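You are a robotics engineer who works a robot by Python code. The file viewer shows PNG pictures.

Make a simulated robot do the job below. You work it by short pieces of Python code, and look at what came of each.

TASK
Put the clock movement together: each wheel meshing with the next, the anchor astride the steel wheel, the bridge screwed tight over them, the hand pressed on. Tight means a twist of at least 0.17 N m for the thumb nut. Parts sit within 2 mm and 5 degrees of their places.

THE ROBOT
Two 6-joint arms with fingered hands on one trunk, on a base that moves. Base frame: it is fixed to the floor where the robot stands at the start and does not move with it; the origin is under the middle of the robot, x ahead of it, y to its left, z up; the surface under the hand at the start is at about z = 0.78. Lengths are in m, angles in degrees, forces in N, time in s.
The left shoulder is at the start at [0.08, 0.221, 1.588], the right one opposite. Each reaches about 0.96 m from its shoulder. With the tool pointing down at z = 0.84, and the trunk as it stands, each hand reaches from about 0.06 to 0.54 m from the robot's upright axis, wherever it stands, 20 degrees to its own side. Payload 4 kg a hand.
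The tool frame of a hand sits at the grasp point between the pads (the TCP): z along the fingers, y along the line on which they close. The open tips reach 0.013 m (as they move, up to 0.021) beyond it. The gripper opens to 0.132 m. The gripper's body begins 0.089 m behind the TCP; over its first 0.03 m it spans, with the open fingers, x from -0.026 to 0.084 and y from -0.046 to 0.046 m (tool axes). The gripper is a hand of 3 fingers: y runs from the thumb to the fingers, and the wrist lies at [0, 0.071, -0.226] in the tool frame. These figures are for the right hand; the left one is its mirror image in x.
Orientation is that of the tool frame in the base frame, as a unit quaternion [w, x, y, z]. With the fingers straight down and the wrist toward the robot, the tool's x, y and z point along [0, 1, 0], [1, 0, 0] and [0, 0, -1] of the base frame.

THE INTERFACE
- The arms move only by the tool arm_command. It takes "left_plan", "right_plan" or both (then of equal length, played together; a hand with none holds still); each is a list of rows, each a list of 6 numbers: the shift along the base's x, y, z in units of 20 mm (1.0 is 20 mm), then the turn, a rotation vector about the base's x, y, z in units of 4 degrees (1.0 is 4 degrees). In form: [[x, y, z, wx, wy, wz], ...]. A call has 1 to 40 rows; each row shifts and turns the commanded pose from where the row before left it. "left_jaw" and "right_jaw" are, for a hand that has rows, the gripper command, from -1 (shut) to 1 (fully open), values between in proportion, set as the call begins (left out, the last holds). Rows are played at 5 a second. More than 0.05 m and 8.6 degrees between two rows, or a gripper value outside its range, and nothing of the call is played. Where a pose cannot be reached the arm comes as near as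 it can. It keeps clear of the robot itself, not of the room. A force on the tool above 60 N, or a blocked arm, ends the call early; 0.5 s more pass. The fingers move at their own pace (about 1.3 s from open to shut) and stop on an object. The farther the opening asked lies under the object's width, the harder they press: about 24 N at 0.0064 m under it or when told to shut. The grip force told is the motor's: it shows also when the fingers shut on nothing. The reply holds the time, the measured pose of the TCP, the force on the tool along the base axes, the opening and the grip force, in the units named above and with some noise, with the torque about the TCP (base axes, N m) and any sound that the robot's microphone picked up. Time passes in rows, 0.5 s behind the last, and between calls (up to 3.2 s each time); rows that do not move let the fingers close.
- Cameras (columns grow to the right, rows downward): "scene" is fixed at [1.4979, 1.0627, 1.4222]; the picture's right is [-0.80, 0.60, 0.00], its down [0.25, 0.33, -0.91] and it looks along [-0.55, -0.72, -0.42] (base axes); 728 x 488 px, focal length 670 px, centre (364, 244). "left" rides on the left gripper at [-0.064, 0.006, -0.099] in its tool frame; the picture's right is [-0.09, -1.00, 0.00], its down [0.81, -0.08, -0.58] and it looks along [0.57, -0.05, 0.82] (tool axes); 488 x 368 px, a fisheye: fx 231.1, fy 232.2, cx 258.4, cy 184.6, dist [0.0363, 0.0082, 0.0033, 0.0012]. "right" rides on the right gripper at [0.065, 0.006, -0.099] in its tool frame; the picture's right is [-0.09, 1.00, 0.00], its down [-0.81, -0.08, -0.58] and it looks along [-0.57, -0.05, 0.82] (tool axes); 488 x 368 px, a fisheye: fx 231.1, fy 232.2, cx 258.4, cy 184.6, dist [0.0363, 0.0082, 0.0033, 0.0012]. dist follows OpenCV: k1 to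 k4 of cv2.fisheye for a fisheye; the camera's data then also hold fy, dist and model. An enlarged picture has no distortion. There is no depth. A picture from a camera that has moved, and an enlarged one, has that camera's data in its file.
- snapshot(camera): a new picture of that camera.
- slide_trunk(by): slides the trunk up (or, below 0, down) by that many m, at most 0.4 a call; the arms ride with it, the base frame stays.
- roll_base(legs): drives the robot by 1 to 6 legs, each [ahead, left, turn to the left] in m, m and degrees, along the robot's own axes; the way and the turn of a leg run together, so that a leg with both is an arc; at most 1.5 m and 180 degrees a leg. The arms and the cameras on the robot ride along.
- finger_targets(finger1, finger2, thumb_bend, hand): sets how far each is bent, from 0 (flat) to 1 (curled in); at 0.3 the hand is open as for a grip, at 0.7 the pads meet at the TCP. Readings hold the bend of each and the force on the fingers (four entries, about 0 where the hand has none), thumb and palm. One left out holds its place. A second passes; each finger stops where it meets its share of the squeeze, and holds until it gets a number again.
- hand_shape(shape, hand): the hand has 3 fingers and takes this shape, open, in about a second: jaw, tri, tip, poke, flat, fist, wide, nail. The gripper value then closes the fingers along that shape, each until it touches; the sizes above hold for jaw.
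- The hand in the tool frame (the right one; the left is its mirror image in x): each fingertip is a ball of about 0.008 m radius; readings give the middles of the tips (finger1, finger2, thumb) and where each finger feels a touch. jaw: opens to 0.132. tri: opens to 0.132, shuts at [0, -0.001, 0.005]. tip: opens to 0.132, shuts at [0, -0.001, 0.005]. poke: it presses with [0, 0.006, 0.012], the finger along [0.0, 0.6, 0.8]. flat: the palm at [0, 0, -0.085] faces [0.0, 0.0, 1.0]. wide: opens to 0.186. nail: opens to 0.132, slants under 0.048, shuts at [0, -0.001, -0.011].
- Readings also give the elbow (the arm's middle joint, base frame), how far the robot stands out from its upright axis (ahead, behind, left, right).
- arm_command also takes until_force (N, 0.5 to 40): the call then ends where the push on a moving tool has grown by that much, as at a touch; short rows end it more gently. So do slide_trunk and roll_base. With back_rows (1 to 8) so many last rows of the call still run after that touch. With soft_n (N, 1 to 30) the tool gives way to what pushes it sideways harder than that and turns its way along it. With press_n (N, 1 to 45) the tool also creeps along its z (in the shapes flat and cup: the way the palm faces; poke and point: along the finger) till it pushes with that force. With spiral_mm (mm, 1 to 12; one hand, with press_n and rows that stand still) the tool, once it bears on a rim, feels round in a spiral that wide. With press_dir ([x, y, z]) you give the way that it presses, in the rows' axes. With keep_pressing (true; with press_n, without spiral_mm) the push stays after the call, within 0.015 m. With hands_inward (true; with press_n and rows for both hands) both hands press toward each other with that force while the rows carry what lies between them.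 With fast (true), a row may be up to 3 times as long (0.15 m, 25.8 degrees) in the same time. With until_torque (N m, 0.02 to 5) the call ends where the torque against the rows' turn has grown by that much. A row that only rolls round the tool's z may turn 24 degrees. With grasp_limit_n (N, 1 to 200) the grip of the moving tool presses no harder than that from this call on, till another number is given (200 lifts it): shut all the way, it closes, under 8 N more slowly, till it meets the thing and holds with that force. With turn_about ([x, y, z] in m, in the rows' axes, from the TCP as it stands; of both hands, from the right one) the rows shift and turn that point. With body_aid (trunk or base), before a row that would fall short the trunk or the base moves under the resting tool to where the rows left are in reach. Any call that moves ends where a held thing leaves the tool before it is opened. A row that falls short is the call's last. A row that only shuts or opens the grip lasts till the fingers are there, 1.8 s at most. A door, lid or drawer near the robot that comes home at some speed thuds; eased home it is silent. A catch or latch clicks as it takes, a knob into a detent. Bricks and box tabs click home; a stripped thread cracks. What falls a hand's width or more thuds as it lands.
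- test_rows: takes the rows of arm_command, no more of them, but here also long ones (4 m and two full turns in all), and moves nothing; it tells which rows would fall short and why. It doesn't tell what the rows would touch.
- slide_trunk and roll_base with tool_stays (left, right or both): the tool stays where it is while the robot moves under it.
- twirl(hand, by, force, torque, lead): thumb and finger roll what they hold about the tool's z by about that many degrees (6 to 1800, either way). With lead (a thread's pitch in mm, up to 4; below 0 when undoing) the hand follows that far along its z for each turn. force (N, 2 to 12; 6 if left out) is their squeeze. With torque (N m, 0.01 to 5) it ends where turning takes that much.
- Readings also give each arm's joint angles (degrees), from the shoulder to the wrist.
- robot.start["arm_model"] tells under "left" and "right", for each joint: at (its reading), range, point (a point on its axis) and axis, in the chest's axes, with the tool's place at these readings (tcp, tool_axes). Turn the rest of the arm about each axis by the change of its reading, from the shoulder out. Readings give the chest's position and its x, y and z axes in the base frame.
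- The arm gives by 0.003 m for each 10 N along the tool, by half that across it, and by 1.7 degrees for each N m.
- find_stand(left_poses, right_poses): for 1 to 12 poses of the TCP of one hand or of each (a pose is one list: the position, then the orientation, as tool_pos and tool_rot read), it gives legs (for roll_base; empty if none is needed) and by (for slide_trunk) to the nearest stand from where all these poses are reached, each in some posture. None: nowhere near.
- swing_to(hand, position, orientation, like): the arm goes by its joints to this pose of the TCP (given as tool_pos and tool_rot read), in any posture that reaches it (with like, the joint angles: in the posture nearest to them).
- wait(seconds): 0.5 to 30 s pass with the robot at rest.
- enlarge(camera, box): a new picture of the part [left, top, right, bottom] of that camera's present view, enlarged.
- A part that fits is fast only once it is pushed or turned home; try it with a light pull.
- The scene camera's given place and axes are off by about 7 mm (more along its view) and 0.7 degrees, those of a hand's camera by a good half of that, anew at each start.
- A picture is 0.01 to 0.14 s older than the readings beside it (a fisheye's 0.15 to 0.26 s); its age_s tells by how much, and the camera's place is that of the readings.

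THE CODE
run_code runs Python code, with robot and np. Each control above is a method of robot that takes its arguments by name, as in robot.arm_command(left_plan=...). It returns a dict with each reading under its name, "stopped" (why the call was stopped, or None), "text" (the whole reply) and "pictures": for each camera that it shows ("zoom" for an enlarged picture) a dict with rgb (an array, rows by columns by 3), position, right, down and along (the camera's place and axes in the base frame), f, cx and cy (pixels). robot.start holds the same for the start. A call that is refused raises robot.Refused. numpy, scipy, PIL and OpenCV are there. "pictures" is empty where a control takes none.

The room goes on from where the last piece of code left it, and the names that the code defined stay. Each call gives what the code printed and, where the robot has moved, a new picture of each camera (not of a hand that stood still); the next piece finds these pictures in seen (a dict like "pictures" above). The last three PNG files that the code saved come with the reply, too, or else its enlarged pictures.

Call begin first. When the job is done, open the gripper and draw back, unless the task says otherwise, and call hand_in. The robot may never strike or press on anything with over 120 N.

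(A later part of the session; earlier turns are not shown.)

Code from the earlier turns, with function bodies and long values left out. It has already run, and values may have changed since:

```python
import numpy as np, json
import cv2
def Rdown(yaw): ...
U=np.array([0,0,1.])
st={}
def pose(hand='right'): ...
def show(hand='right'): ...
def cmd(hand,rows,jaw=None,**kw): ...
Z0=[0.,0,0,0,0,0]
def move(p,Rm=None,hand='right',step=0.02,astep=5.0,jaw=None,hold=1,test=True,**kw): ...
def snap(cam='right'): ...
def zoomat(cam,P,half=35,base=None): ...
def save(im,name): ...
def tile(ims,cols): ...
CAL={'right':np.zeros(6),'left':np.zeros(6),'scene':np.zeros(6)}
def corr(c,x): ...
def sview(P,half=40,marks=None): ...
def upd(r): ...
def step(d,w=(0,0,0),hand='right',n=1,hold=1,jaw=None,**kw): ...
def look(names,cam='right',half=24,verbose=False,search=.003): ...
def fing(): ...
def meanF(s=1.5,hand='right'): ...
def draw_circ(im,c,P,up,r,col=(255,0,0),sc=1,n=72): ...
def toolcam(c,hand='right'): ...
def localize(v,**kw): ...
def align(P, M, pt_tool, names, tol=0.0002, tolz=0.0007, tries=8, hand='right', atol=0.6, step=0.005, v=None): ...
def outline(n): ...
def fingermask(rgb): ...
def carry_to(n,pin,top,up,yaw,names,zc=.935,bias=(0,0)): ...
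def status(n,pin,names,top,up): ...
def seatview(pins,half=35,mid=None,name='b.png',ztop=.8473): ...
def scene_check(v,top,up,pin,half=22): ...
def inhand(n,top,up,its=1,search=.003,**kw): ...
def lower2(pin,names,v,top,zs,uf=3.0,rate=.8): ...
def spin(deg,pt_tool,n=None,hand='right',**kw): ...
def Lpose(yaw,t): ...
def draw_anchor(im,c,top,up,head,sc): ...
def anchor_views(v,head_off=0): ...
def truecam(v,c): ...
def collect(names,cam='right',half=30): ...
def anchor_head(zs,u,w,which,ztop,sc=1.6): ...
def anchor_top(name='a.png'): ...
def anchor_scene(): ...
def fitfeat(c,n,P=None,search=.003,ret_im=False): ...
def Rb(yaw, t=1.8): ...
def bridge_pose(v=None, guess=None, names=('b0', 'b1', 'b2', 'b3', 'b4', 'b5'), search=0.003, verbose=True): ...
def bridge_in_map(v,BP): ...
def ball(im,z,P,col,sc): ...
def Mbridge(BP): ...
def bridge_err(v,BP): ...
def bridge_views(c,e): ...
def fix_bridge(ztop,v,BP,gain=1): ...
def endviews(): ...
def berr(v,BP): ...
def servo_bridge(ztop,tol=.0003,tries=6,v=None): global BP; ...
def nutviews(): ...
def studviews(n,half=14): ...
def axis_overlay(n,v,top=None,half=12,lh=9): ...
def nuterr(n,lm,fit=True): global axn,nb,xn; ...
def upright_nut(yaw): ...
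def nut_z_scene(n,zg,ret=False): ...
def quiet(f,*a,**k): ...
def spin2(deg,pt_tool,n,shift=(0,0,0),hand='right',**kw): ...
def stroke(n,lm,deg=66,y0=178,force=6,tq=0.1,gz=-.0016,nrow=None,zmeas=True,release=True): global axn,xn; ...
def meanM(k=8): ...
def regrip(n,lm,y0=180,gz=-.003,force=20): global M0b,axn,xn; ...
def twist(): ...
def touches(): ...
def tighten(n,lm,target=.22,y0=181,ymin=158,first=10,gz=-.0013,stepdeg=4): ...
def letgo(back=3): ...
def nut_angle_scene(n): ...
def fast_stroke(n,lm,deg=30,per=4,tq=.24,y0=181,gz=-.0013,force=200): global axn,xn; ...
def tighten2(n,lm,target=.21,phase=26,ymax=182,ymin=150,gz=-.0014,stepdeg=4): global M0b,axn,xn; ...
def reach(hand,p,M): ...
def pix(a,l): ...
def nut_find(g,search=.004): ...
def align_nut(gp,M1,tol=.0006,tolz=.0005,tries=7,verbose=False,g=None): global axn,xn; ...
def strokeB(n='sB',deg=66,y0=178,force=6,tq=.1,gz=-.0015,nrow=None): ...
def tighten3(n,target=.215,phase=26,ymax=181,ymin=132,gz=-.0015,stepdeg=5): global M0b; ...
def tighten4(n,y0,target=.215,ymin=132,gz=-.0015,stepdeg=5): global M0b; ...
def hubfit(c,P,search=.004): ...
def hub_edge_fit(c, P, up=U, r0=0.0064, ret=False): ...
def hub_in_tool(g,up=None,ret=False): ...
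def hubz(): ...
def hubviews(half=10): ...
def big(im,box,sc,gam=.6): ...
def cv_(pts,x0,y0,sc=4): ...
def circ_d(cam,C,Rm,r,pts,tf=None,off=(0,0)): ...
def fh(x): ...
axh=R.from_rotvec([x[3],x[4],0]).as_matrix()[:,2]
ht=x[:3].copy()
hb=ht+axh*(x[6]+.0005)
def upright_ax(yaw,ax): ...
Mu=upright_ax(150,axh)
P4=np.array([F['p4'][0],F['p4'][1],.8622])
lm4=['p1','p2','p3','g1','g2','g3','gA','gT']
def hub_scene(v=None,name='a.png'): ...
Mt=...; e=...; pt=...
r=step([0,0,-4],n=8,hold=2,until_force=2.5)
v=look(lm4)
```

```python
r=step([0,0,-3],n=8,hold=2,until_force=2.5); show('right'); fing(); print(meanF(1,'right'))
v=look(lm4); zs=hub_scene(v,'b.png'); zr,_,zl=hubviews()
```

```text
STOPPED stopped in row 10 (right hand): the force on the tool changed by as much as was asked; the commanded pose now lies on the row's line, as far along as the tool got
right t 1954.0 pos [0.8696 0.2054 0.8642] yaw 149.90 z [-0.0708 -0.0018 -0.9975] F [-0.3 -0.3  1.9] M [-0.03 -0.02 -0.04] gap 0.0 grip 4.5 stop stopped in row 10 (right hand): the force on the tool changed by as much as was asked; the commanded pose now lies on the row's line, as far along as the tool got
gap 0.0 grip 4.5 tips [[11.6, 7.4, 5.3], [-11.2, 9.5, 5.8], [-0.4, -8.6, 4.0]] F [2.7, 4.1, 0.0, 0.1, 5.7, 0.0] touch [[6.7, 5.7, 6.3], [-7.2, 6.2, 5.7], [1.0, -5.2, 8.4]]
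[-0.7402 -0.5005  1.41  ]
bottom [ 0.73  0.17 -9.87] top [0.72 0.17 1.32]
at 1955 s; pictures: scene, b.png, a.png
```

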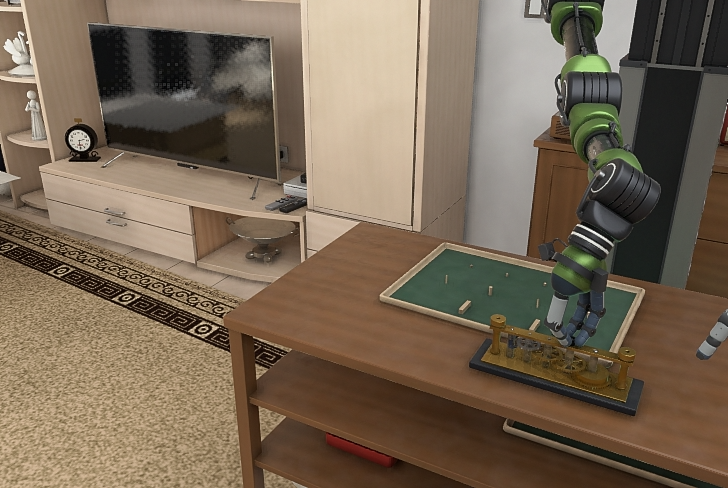

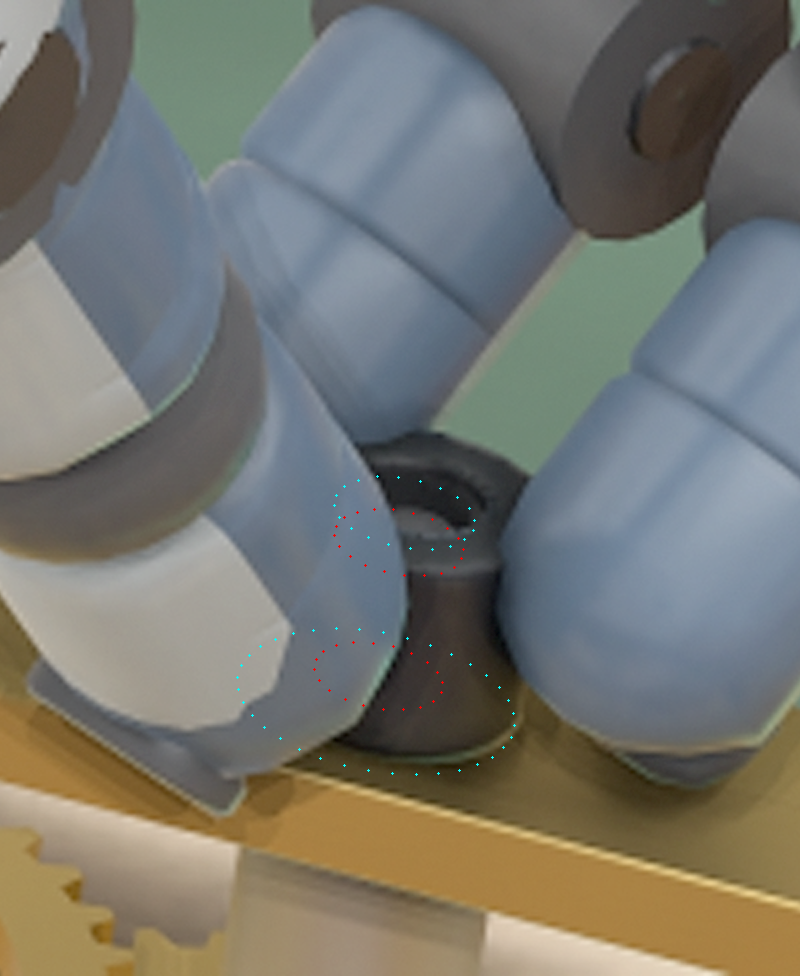

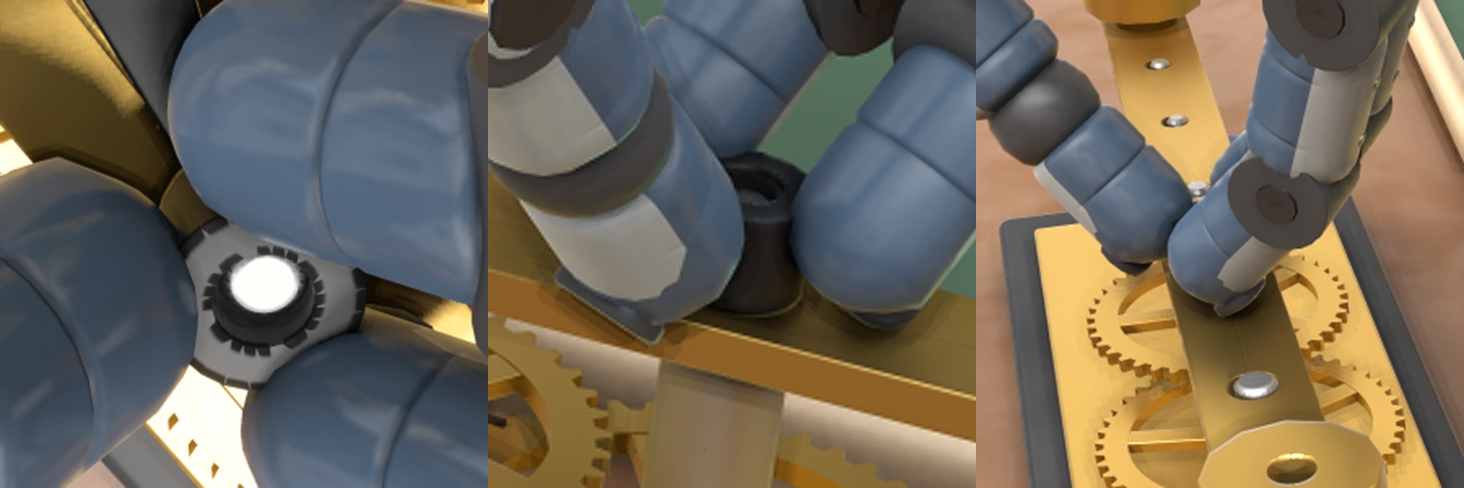

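```python
step([0,0,0.8],n=2,hold=1)
cmd('right',[Z0]*6,jaw=-0.72); fing(); show('right')
zr,_,zl=hubviews()
if max(st['right_finger forces'])<.5:
    step([0,0,6],n=4,hold=1,until_force=3); step([0,0,30],n=5,hold=1,until_force=3); show('right')
    zs=hub_scene(None,'b.png')
```

```text
gap 0.018 grip 0.1 tips [[12.4, 18.5, 4.7], [-11.7, 17.0, 5.9], [-0.2, -18.0, 4.6]] F [0.0, 0.1, 0.0, 0.0, 0.1, 0.1] touch [[5.0, 5.8, 6.0], [-7.1, 5.4, 4.9], [-1.6, -1.9, 5.2]]
right t 1957.9 pos [0.8697 0.2056 0.8646] yaw 149.90 z [-0.0714  0.0001 -0.9974] F [ 0.5 -0.2  0.5] M [-0.03  0.   -0.02] gap 0.018 grip 0.1 stop None
right t 1960.8 pos [0.8706 0.2068 0.9007] yaw 150.07 z [-0.0676  0.0012 -0.9977] F [-0.8 -0.1  0. ] M [ 0.   -0.04  0.02] gap 0.018 grip 0.0 stop None
at 1961 s; pictures: scene, right, a.png, b.png
```

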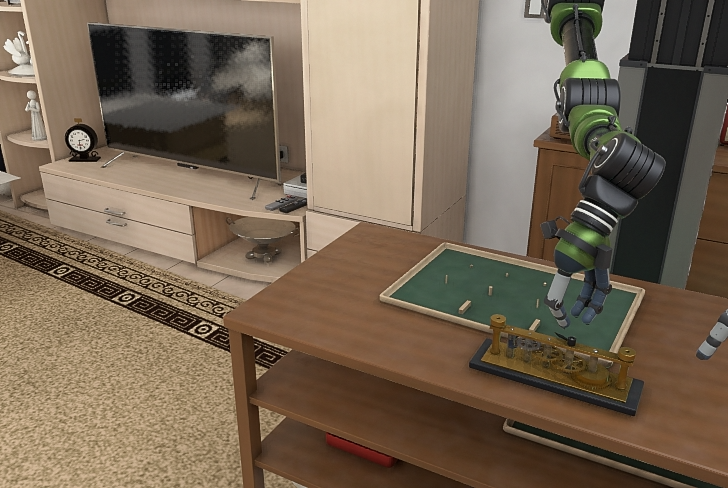

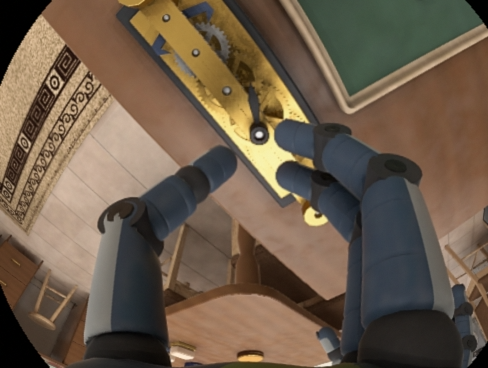

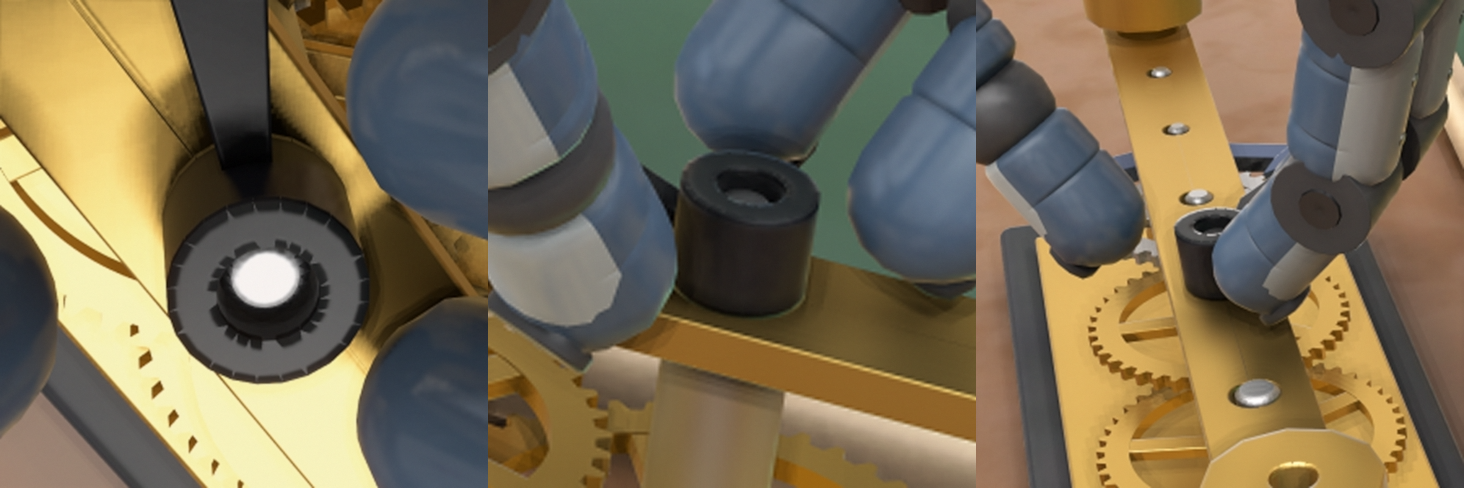

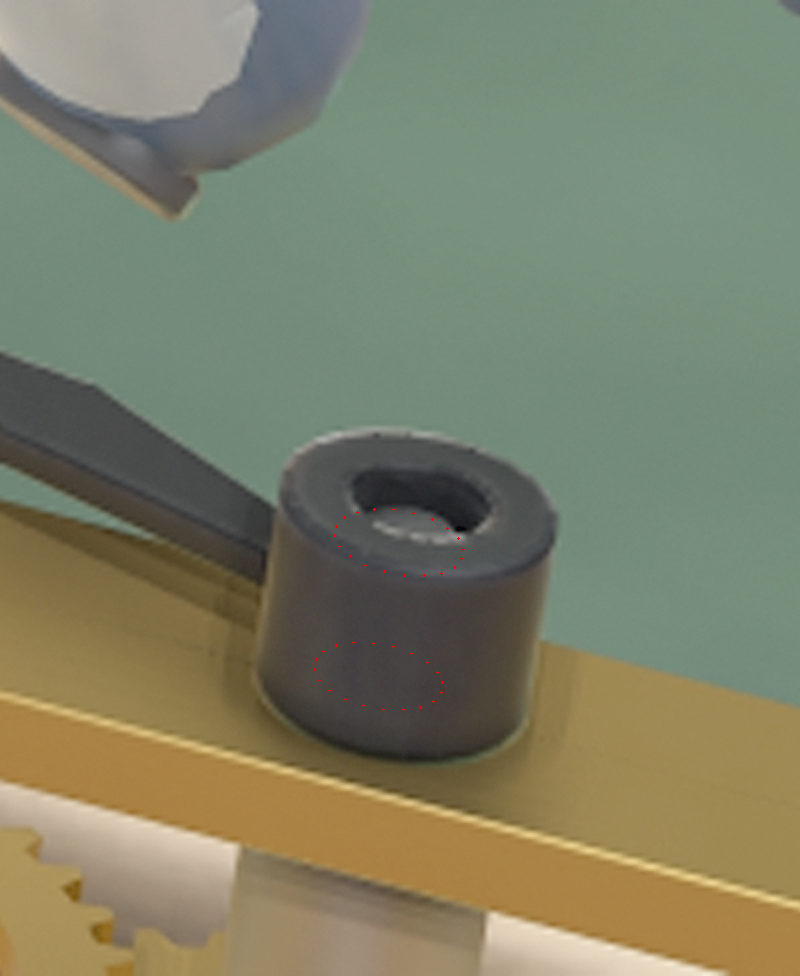

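```python
move([0.86,0.2,0.945],Rdown(165),step=.015,grasp_limit_n=200)
r=upd(robot.hand_shape(shape='poke',hand='right')); upd(robot.wait(seconds=1)); fing(); print(r['right_bend'])
save(sview(pose('right')[0]+[0,0,.02],60)['rgb'],'a.png')
cl=corr(snap('left'),CAL['left']); z=zoomat('left',pose('right')[0],70,cl); save(z['rgb'][::-1,::-1],'b.png')
```

```text
gap 0.0 grip 0.0 tips [[11.5, 14.0, -23.0], [-11.1, 14.5, -23.1], [-0.5, 26.0, -15.4]] F [0.0, 0.0, 0.0, 0.0, 0.1, 0.0] touch [[5.0, 5.8, 6.0], [-7.1, 5.4, 4.9], [-1.6, -1.9, 5.2]]
[0.75, 0.75, 0.71]
at 1966 s; pictures: scene, right, a.png, b.png
```

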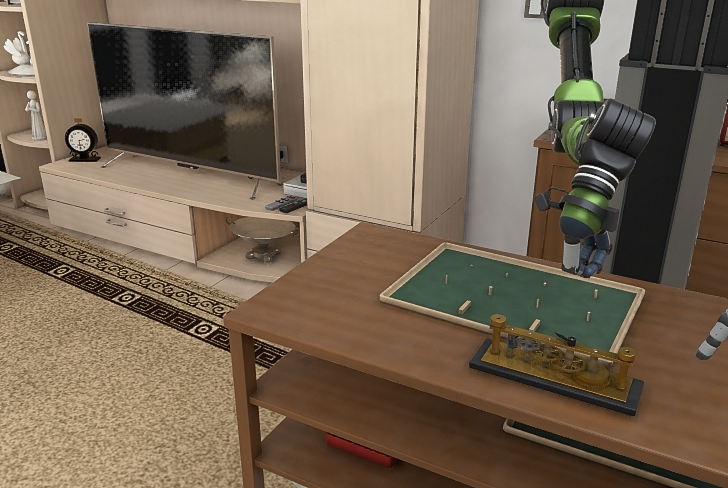

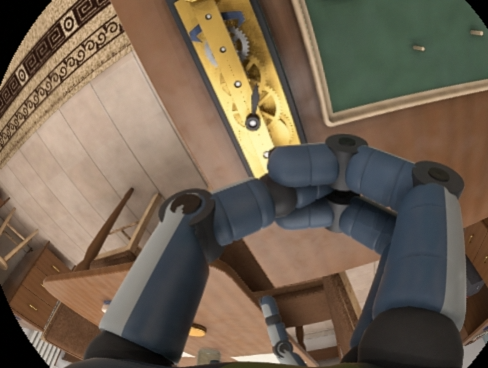

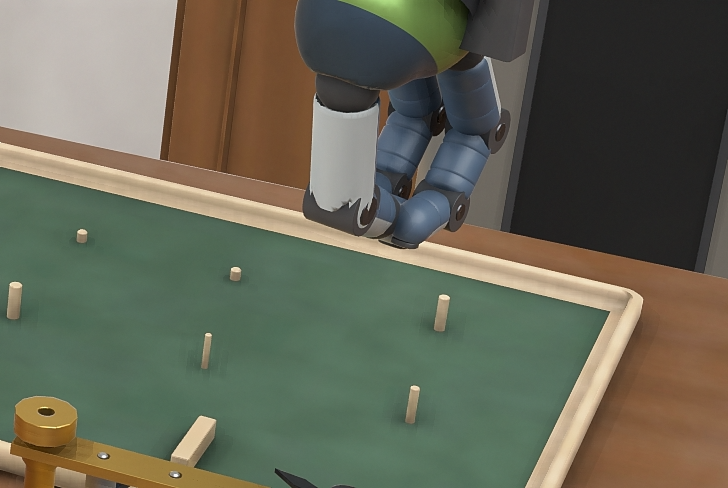

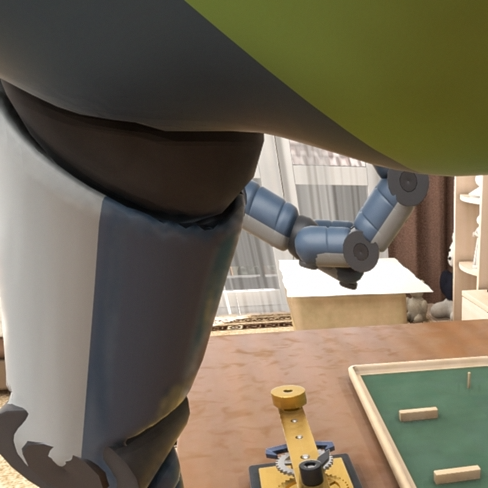

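```python
print([l for l in r['text'].splitlines() if l.startswith('right') or not (l.startswith('left'))])
r=cmd('right',[Z0]*8,jaw=1); fing(); print(r['right_bend'],r['right_shape'])
save(sview(pose('right')[0]+[0,0,.02],60)['rgb'],'a.png')
```

```text
['time: 1964.5', 'right_tool_pos: [0.7021, 0.5344, 0.9458]', 'right_tool_rot: [0.0, 0.761, -0.649, 0.001]', 'right_wrist_force: [0.6, -0.4, -0.1]', 'right_moment: [0.05, 0.0, -0.04]', 'right_finger_gap: 0.0', 'right_grasp_force: 0.0', 'right_shape: poke', 'right_bend: [0.75, 0.75, 0.71]', 'right_finger forces: [0.0, 0.0, 0.0, 0.0, 0.0, 0.0]', 'right_fingertips: [[0.0113, 0.0135, -0.0216], [-0.012, 0.014, -0.0209], [-0.0001, 0.027, -0.012]]', 'right_joint angles: [-20.2, 48.9, 0.0, 61.0, -22.7, -76.5, -145.8]', 'right_elbow: [0.3882, 0.2873, 1.0956]', 'trunk travel left (down, up): [-0.564, 0.276]', 'robot x, y, heading: [0.0056, 0.2377, 24.1]', 'stands out: [0.827, 0.29, 0.345, 0.312]', 'chest position: [0.0111, 0.241, 1.3114]', 'chest axes: [[0.911, 0.4124, -0.0039], [-0.4124, 0.911, -0.0008], [0.0033, 0.0024, 1.0]]']
gap 0.0 grip 0.0 tips [[11.5, 14.0, -23.0], [-11.1, 14.5, -23.1], [-0.5, 26.0, -15.4]] F [0.0, 0.0, 0.0, 0.1, 0.1, 0.0] touch [[5.0, 5.8, 6.0], [-7.1, 5.4, 4.9], [-1.6, -1.9, 5.2]]
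[0.75, 0.75, 0.76] poke
at 1967 s; pictures: scene, a.png
```

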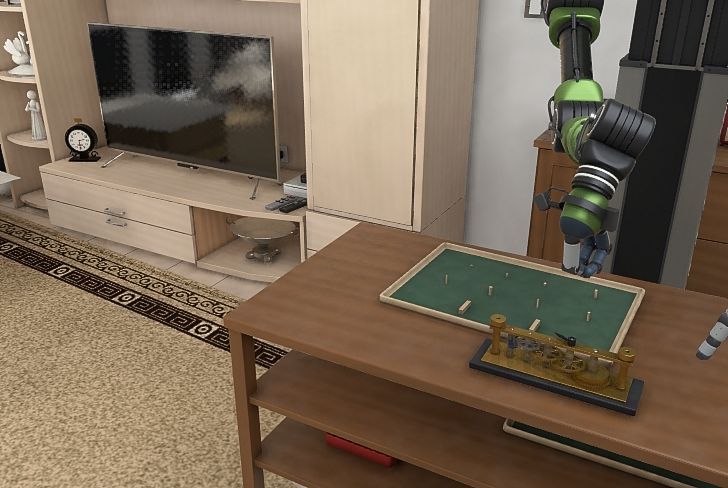

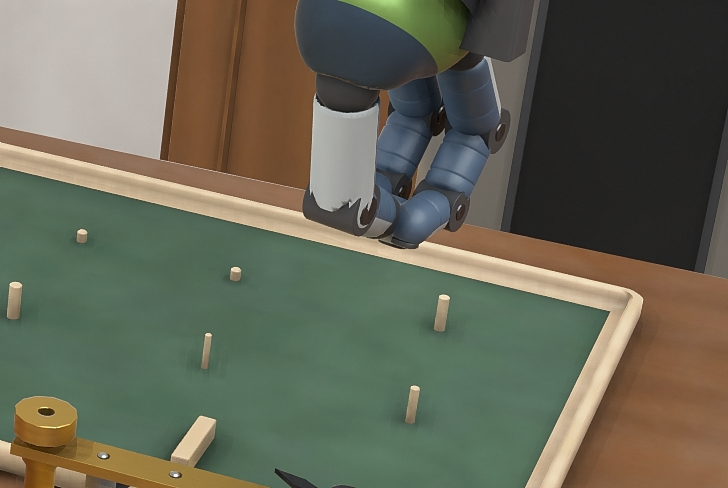

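```python
r=upd(robot.hand_shape(shape='jaw',hand='right')); upd(robot.wait(seconds=1)); fing()
r=upd(robot.hand_shape(shape='poke',hand='right')); upd(robot.wait(seconds=1.5)); fing(); print(st['right_bend'])
```

```text
gap 0.1314 grip 0.2 tips [[12.2, 74.0, 4.9], [-11.8, 74.2, 5.2], [-0.2, -74.8, 4.1]] F [0.0, 0.0, 0.1, 0.1, 0.0, 0.0] touch [[5.0, 5.8, 6.0], [-7.1, 5.4, 4.9], [-1.6, -1.9, 5.2]]
gap 0.0 grip 0.1 tips [[11.9, 13.4, -22.4], [-11.9, 11.4, -21.8], [0.1, 25.8, -13.3]] F [0.0, 0.1, 0.1, 0.0, 0.1, 0.0] touch [[5.0, 5.8, 6.0], [-7.1, 5.4, 4.9], [-1.6, -1.9, 5.2]]
[0.75, 0.75, 0.77]
at 1972 s; pictures: scene
```

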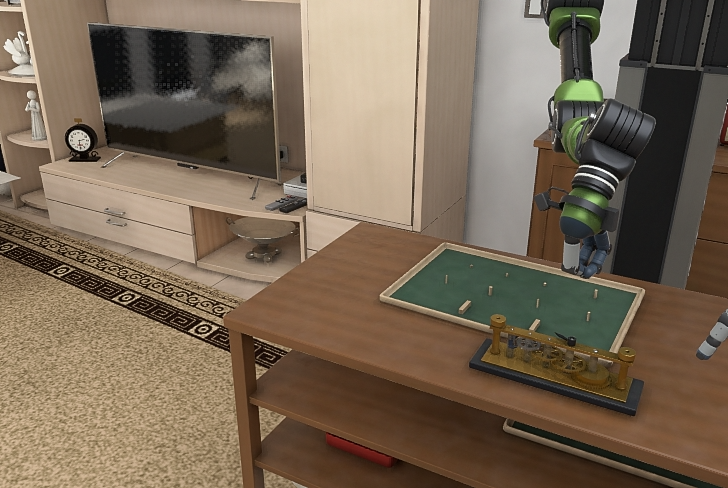

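```python
r=upd(robot.hand_shape(shape='jaw',hand='right')); cmd('right',[Z0]*6,jaw=-0.4); fing()
th_=np.mean([np.array(upd(robot.wait(seconds=.5))['right_fingertips'][2]) for i in range(3)],0); print(th_)
tb_=np.array([.0003,th_[1],th_[2]-.0037]); Mt30=Rb(170,30); HT=np.r_[P4[:2],.8645]
print(reach('right',HT+[0,0,.008]-Mt30@tb_,Mt30))
move(HT+[0,0,.05]-Mt30@tb_,Mt30,step=.015); move(HT+[0,0,.018]-Mt30@tb_,Mt30,step=.008); show('right')
v=look(lm4+['g5'],verbose=True); pt,Mt=v['true']; print(((pt+Mt@tb_-HT)*1e3).round(2))
def pressviews():
    zs=sview(HT+[0,0,.004],12); cl=corr(snap('left'),CAL['left']); zl=corr(zoomat('left',HT+[0,0,.004],12,cl),CAL['left'])
    save(tile([zs['rgb'][:,120:608],zl['rgb'][::-1,::-1]],2),'a.png'); return zs,zl
zs,zl=pressviews()
```

```text
gap 0.0394 grip 0.0 tips [[12.2, 26.4, 4.4], [-12.6, 27.0, 4.6], [-0.1, -29.6, 3.9]] F [0.0, 0.1, 0.0, 0.0, 0.1, 0.0] touch [[5.0, 5.8, 6.0], [-7.1, 5.4, 4.9], [-1.6, -1.9, 5.2]]
[-0.0001 -0.0296  0.0039]
(False, 'right hand would fall short: row 5, 6 (row 5: the arm is stretched; short by 0.01 m and 5.0 degrees; no clear posture reaches the ')
TEST: right hand would fall short: row 6, 7 (row 6: the arm is stretched; short by 0.004 m and 4.0 degrees; no clear posture reaches the last pose from here; it does with the base 0.1 m ahead and 0.0 to the left; it does with the tool turned by [7.0, -29.0, 0.0] degrees about the base axes; with body_aid the robot looks for a place from which the rows are in reach)
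right fingertips at the last pose, as now bent (base frame): [[0.658, 0.52, 0.939], [0.652, 0.544, 0.939], [0.702, 0.544, 0.912]]
Traceback (most recent call last):
  File "code185", line 5, in <module>
    move(HT+[0,0,.05]-Mt30@tb_,Mt30,step=.015); move(HT+[0,0,.018]-Mt30@tb_,Mt30,step=.008); show('right')
    ~~~~^^^^^^^^^^^^^^^^^^^^^^^^^^^^^^^^^^^^^^
  File "code13", line 7, in move
    print('TEST:',t['text']); raise RuntimeError('unreachable')
                              ^^^^^^^^^^^^^^^^^^^^^^^^^^^^^^^^^
RuntimeError: unreachable
at 1978 s; pictures: scene, right
```

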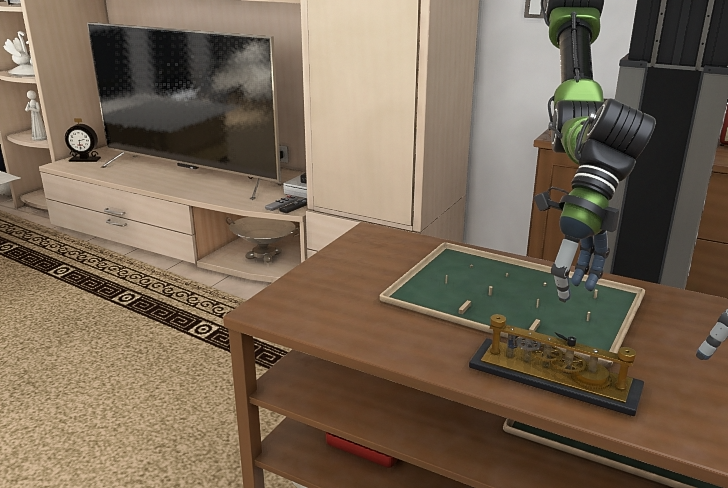

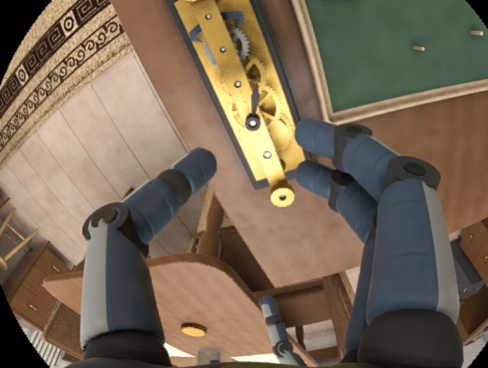

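```python
f1=np.array([.0122,.0272,.0047-.0037]); Mt30=Rb(178,-32)
print(reach('right',HT+[0,0,.008]-Mt30@f1,Mt30))
move(HT+[0,0,.05]-Mt30@f1,Mt30,step=.015); move(HT+[0,0,.018]-Mt30@f1,Mt30,step=.008); show('right')
v=look(lm4+['g5'],verbose=True); pt,Mt=v['true']; print(((pt+Mt@f1-HT)*1e3).round(2))
def pressviews():
    zs=sview(HT+[0,0,.004],12); cl=corr(snap('left'),CAL['left']); zl=corr(zoomat('left',HT+[0,0,.004],12,cl),CAL['left'])
    save(tile([zs['rgb'][:,120:608],zl['rgb'][::-1,::-1]],2),'a.png'); return zs,zl
zs,zl=pressviews()
```

```text
(True, 'every row is in reach right fingertips at the last pose, as now bent (base frame): [[0.707, 0.545, 0.869], [0.698, 0.568, 0.869], ')
right t 1981.0 pos [0.8886 0.2196 0.8983] yaw 177.62 z [ 0.5352 -0.0217 -0.8445] F [ 0.6 -0.9 -0.5] M [-0.01  0.01  0.02] gap 0.0394 grip 0.2 stop None
loc [1.94 0.1  0.31] [-0.   -0.02  0.02] {'p3': 0.15, 'g3': 0.14}
[ 1.56  1.26 18.98]
at 1981 s; pictures: scene, right, a.png
```

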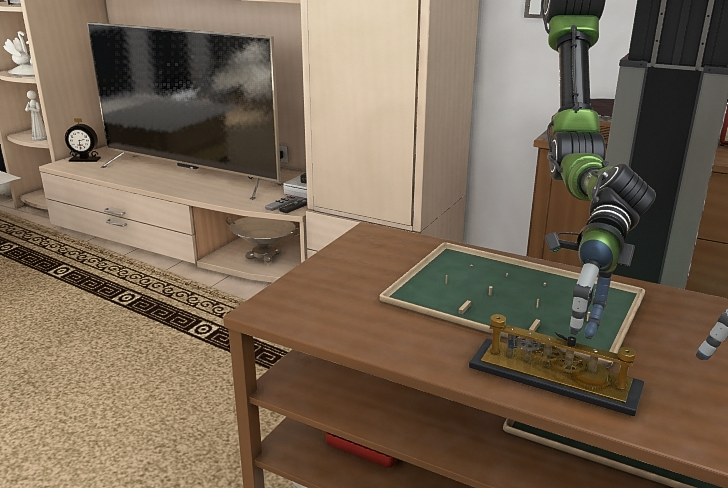

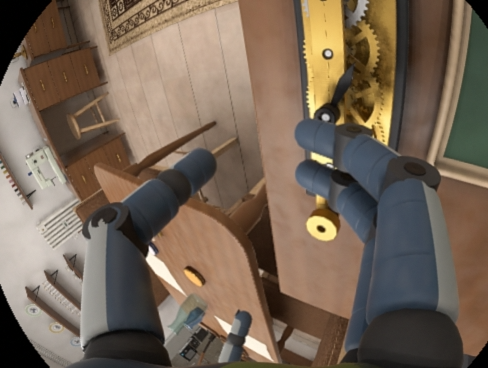

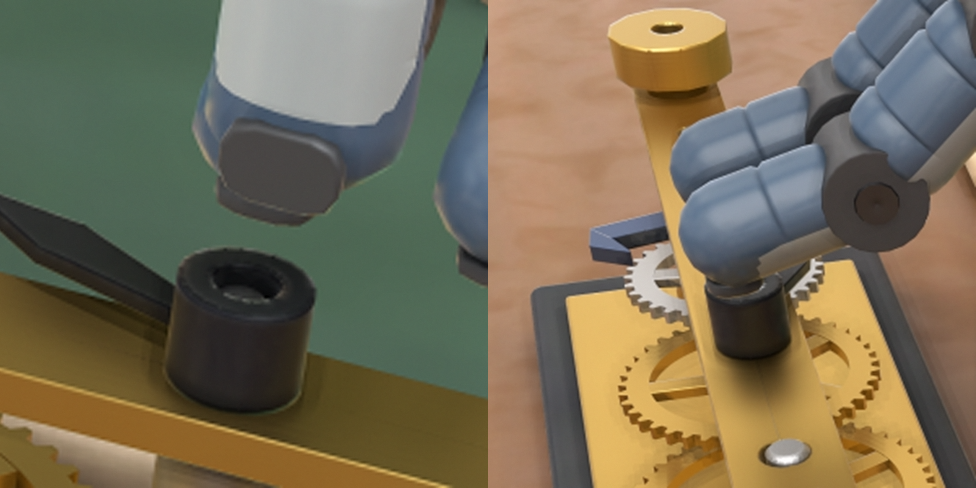

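```python
lmp=['p2','p3','g3','g2']
v=align(HT+[.0008,0,.0135],Mt30,f1,lmp,tol=.0006,tolz=.001,tries=5,step=.003,atol=1.2,v=v)
r=step([0,0,-6],n=8,hold=2,until_force=2.5); show('right'); fing()
zs,zl=pressviews()
zr=zoomat('right',f1+[0.002,0,.006],44,toolcam(snap())); save(zr['rgb'],'b.png')
```

```text
align 0 err [0.76 1.26 5.48] ang [ 0.02 -0.11 -0.34] n 3
 align 1 err [ 0.41 -0.58 -1.23] ang [-0.09 -0.22 -0.29] n 2
 align 2 err [ 0.24 -0.79  0.51] ang [ 0.1  -0.17 -0.16] n 2
 align 3 err [-0.46  0.2   0.44] ang [-0.01 -0.07 -0.24] n 2
right t 1986.0 pos [0.8888 0.2204 0.8875] yaw 177.62 z [ 0.5352 -0.0217 -0.8445] F [ 0.1 -0.6  0.2] M [-0.01 -0.01 -0.03] gap 0.0394 grip 0.0 stop None
gap 0.0394 grip 0.0 tips [[12.2, 27.8, 4.6], [-12.2, 27.7, 5.6], [-0.1, -29.6, 3.9]] F [0.0, 0.1, 0.0, 0.0, 0.1, 0.0] touch [[5.0, 5.8, 6.0], [-7.1, 5.4, 4.9], [-1.6, -1.9, 5.2]]
at 1986 s; pictures: scene, right, a.png, b.png
```

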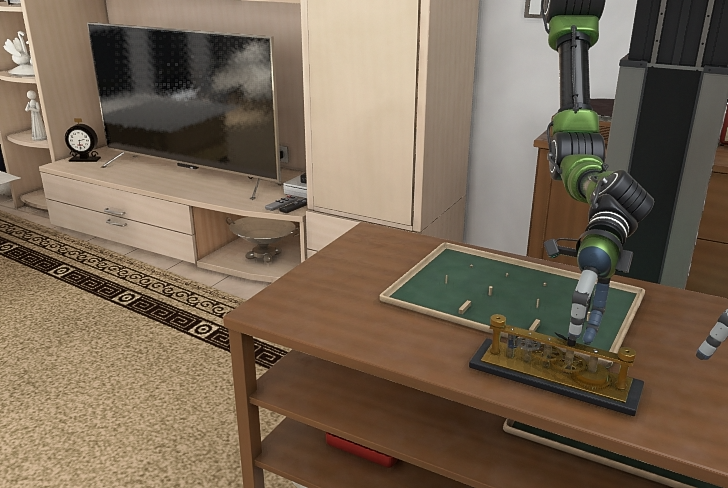

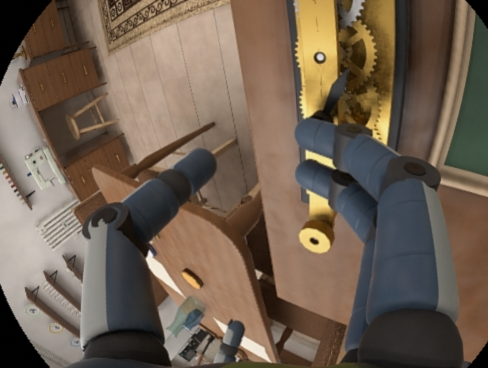

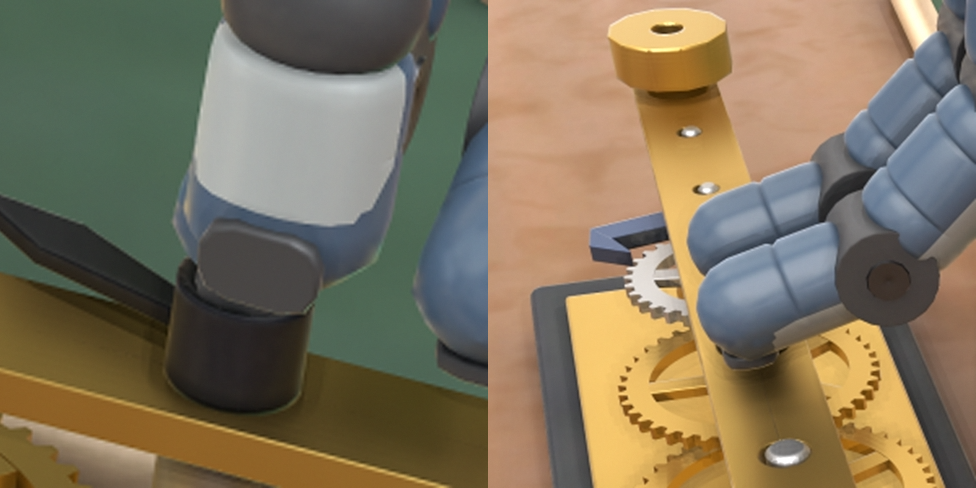

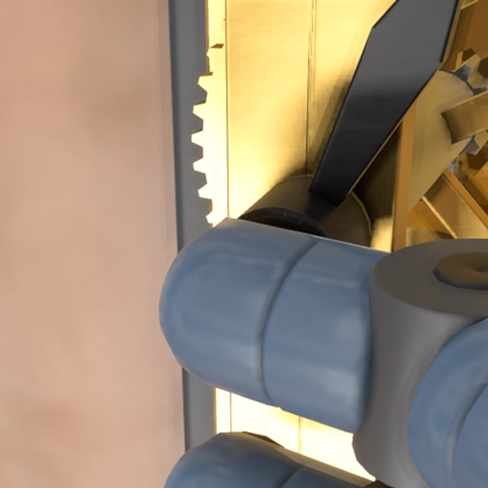

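```python
r=step([0,0,-4],n=8,hold=2,until_force=3); show('right'); fing()
v=look(lmp); pt,Mt=v['true']; tc=np.array(touches()[0]) if touches()[0] is not None else None
if tc is not None: print('touch rel hub top',((pt+Mt@(tc-[0,0,.0037])-HT)*1e3).round(1))
zs,zl=pressviews()
```

```text
!! heard: snap
STOPPED stopped in row 7 (right hand): the force on the tool changed by as much as was asked; the commanded pose now lies on the row's line, as far along as the tool got
right t 1987.8 pos [0.8861 0.2204 0.886 ] yaw 177.59 z [ 0.5309 -0.0222 -0.8472] F [-1.5  0.1  2.5] M [-0.03  0.08  0.02] gap 0.0392 grip 0.1 stop stopped in row 7 (right hand): the force on the tool changed by as much as was asked; the commanded pose now lies on the row's line, as far along as the tool got
gap 0.0392 grip 0.1 tips [[12.3, 27.2, 4.6], [-12.2, 27.7, 5.6], [-0.1, -29.6, 3.9]] F [2.7, 0.1, 0.1, 0.1, 0.0, 0.0] touch [[12.1, 26.7, 13.5], None, None]
touch rel hub top [5.2 0.4 0. ]
at 1988 s; pictures: scene, a.png
```

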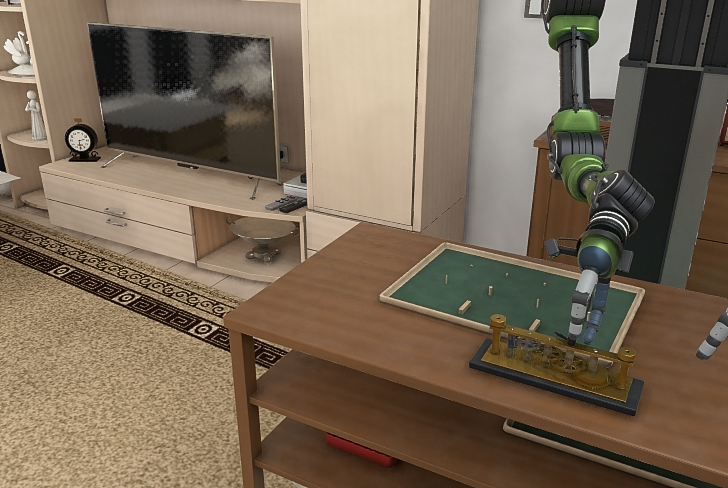

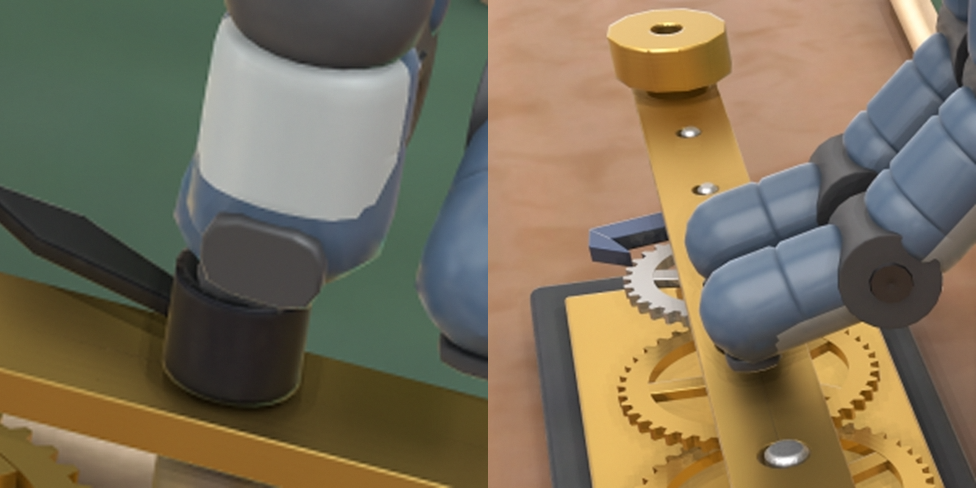

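```python
r=cmd('right',[Z0]*10,press_n=8,press_dir=[0,0,-1]); show('right'); fing(); print(r['stopped'])
zs,zl=pressviews()
step([0,0,5],n=4,hold=1); step([0,0,35],n=5,hold=1); move([0.80,0.2,0.93],Rdown(170),step=.015); show('right')
zs=hub_scene(None,'b.png')
```

```text
right t 1990.0 pos [0.8867 0.2198 0.8859] yaw 177.70 z [ 0.5312 -0.0218 -0.847 ] F [-0.8 -0.7  9.2] M [-0.11  0.19  0.04] gap 0.0389 grip 0.1 stop None
gap 0.0389 grip 0.1 tips [[12.4, 26.6, 5.3], [-12.2, 27.7, 5.6], [-0.1, -29.6, 3.9]] F [8.6, 0.1, 0.0, 0.0, 0.1, 0.0] touch [[12.5, 27.0, 13.5], None, None]
None
right t 1994.6 pos [0.8017 0.1999 0.932 ] yaw 169.86 z [ 0.0026  0.0036 -1.    ] F [0.2 0.  0.6] M [-0.03  0.03  0.01] gap 0.0401 grip 0.0 stop None
at 1995 s; pictures: scene, right, a.png, b.png
```

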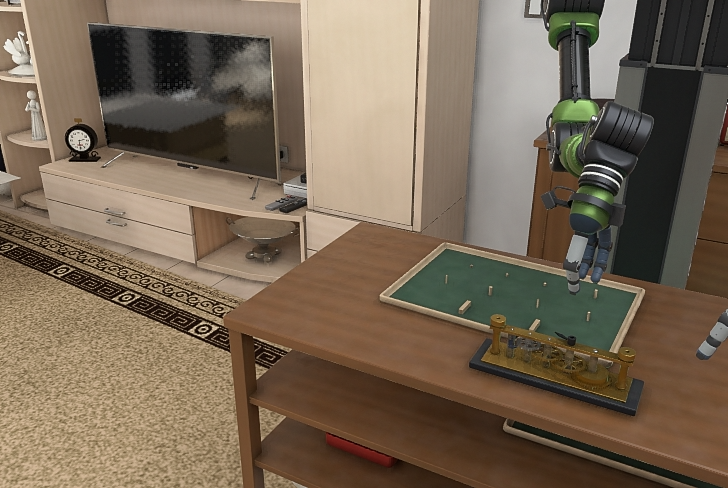

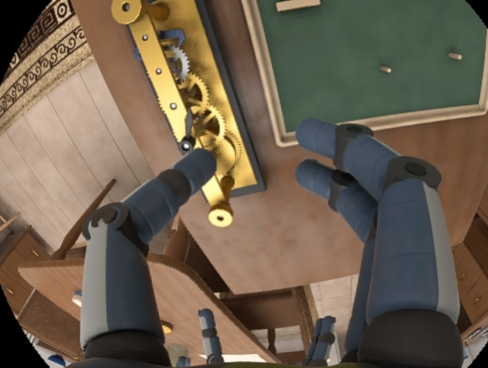

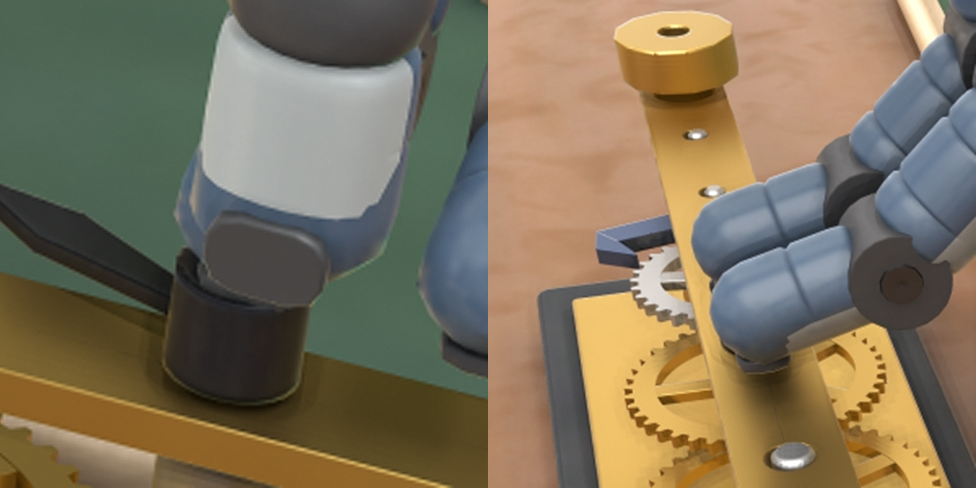

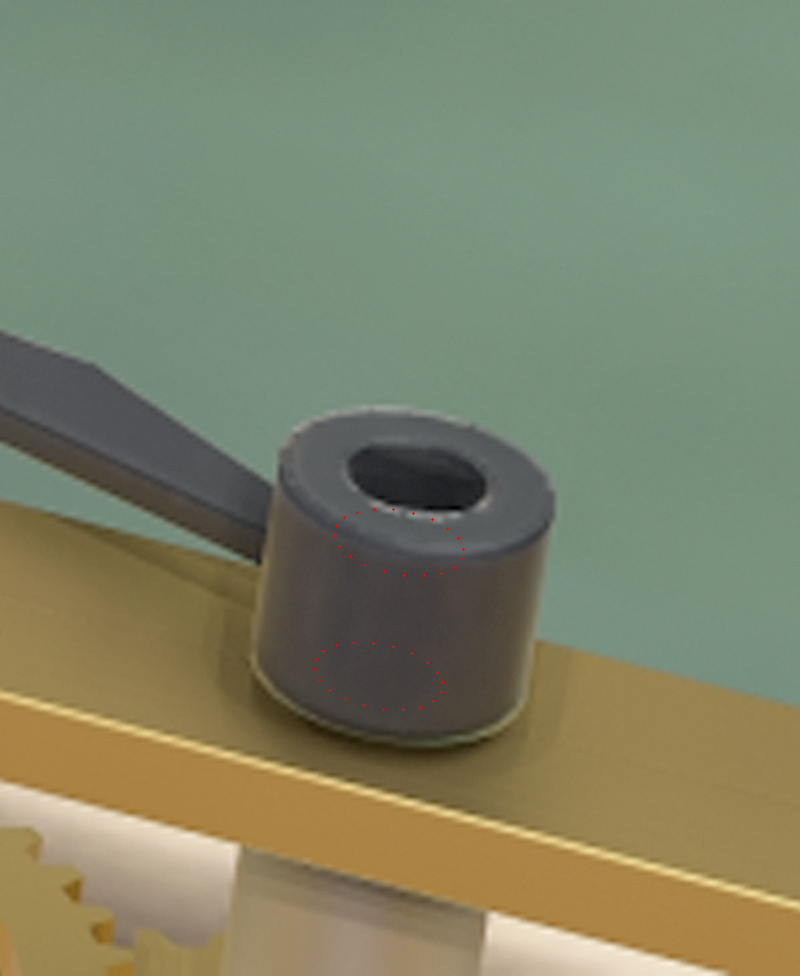

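```python
lmq=['p1','p2','p3','g3','gA','gT','gX']
move([0.867,0.185,0.905],Rdown(180),step=.015); cmd('right',[Z0]*4,jaw=0.2); show('right')
v,b=anchor_top('a.png'); print(anchor_scene())
z1=sview(np.array([0.866,0.14,0.835]),32); z2=sview(np.array([0.866,0.245,0.835]),32)
save(tile([z1['rgb'],z2['rgb']],2),'b.png')
```

```text
right t 1997.5 pos [0.8669 0.1845 0.9039] yaw -179.55 z [-0.0028  0.0006 -1.    ] F [-0.9 -0.4 -0.3] M [0.01 0.02 0.03] gap 0.0781 grip 0.1 stop None
loc [ 0.52 -0.31 -0.14] [ 0.07 -0.   -0.16] {'p1': 0.02, 'gA': 0.05, 'gT': 0.04}
anchor heading (np.float64(3.583197542774087), np.float64(88.0), np.float64(0.0002), np.float64(-0.00030000000000000003))
(np.float64(3.148289841035164), np.float64(90.0), -2)
at 1998 s; pictures: scene, right, a.png, b.png
```

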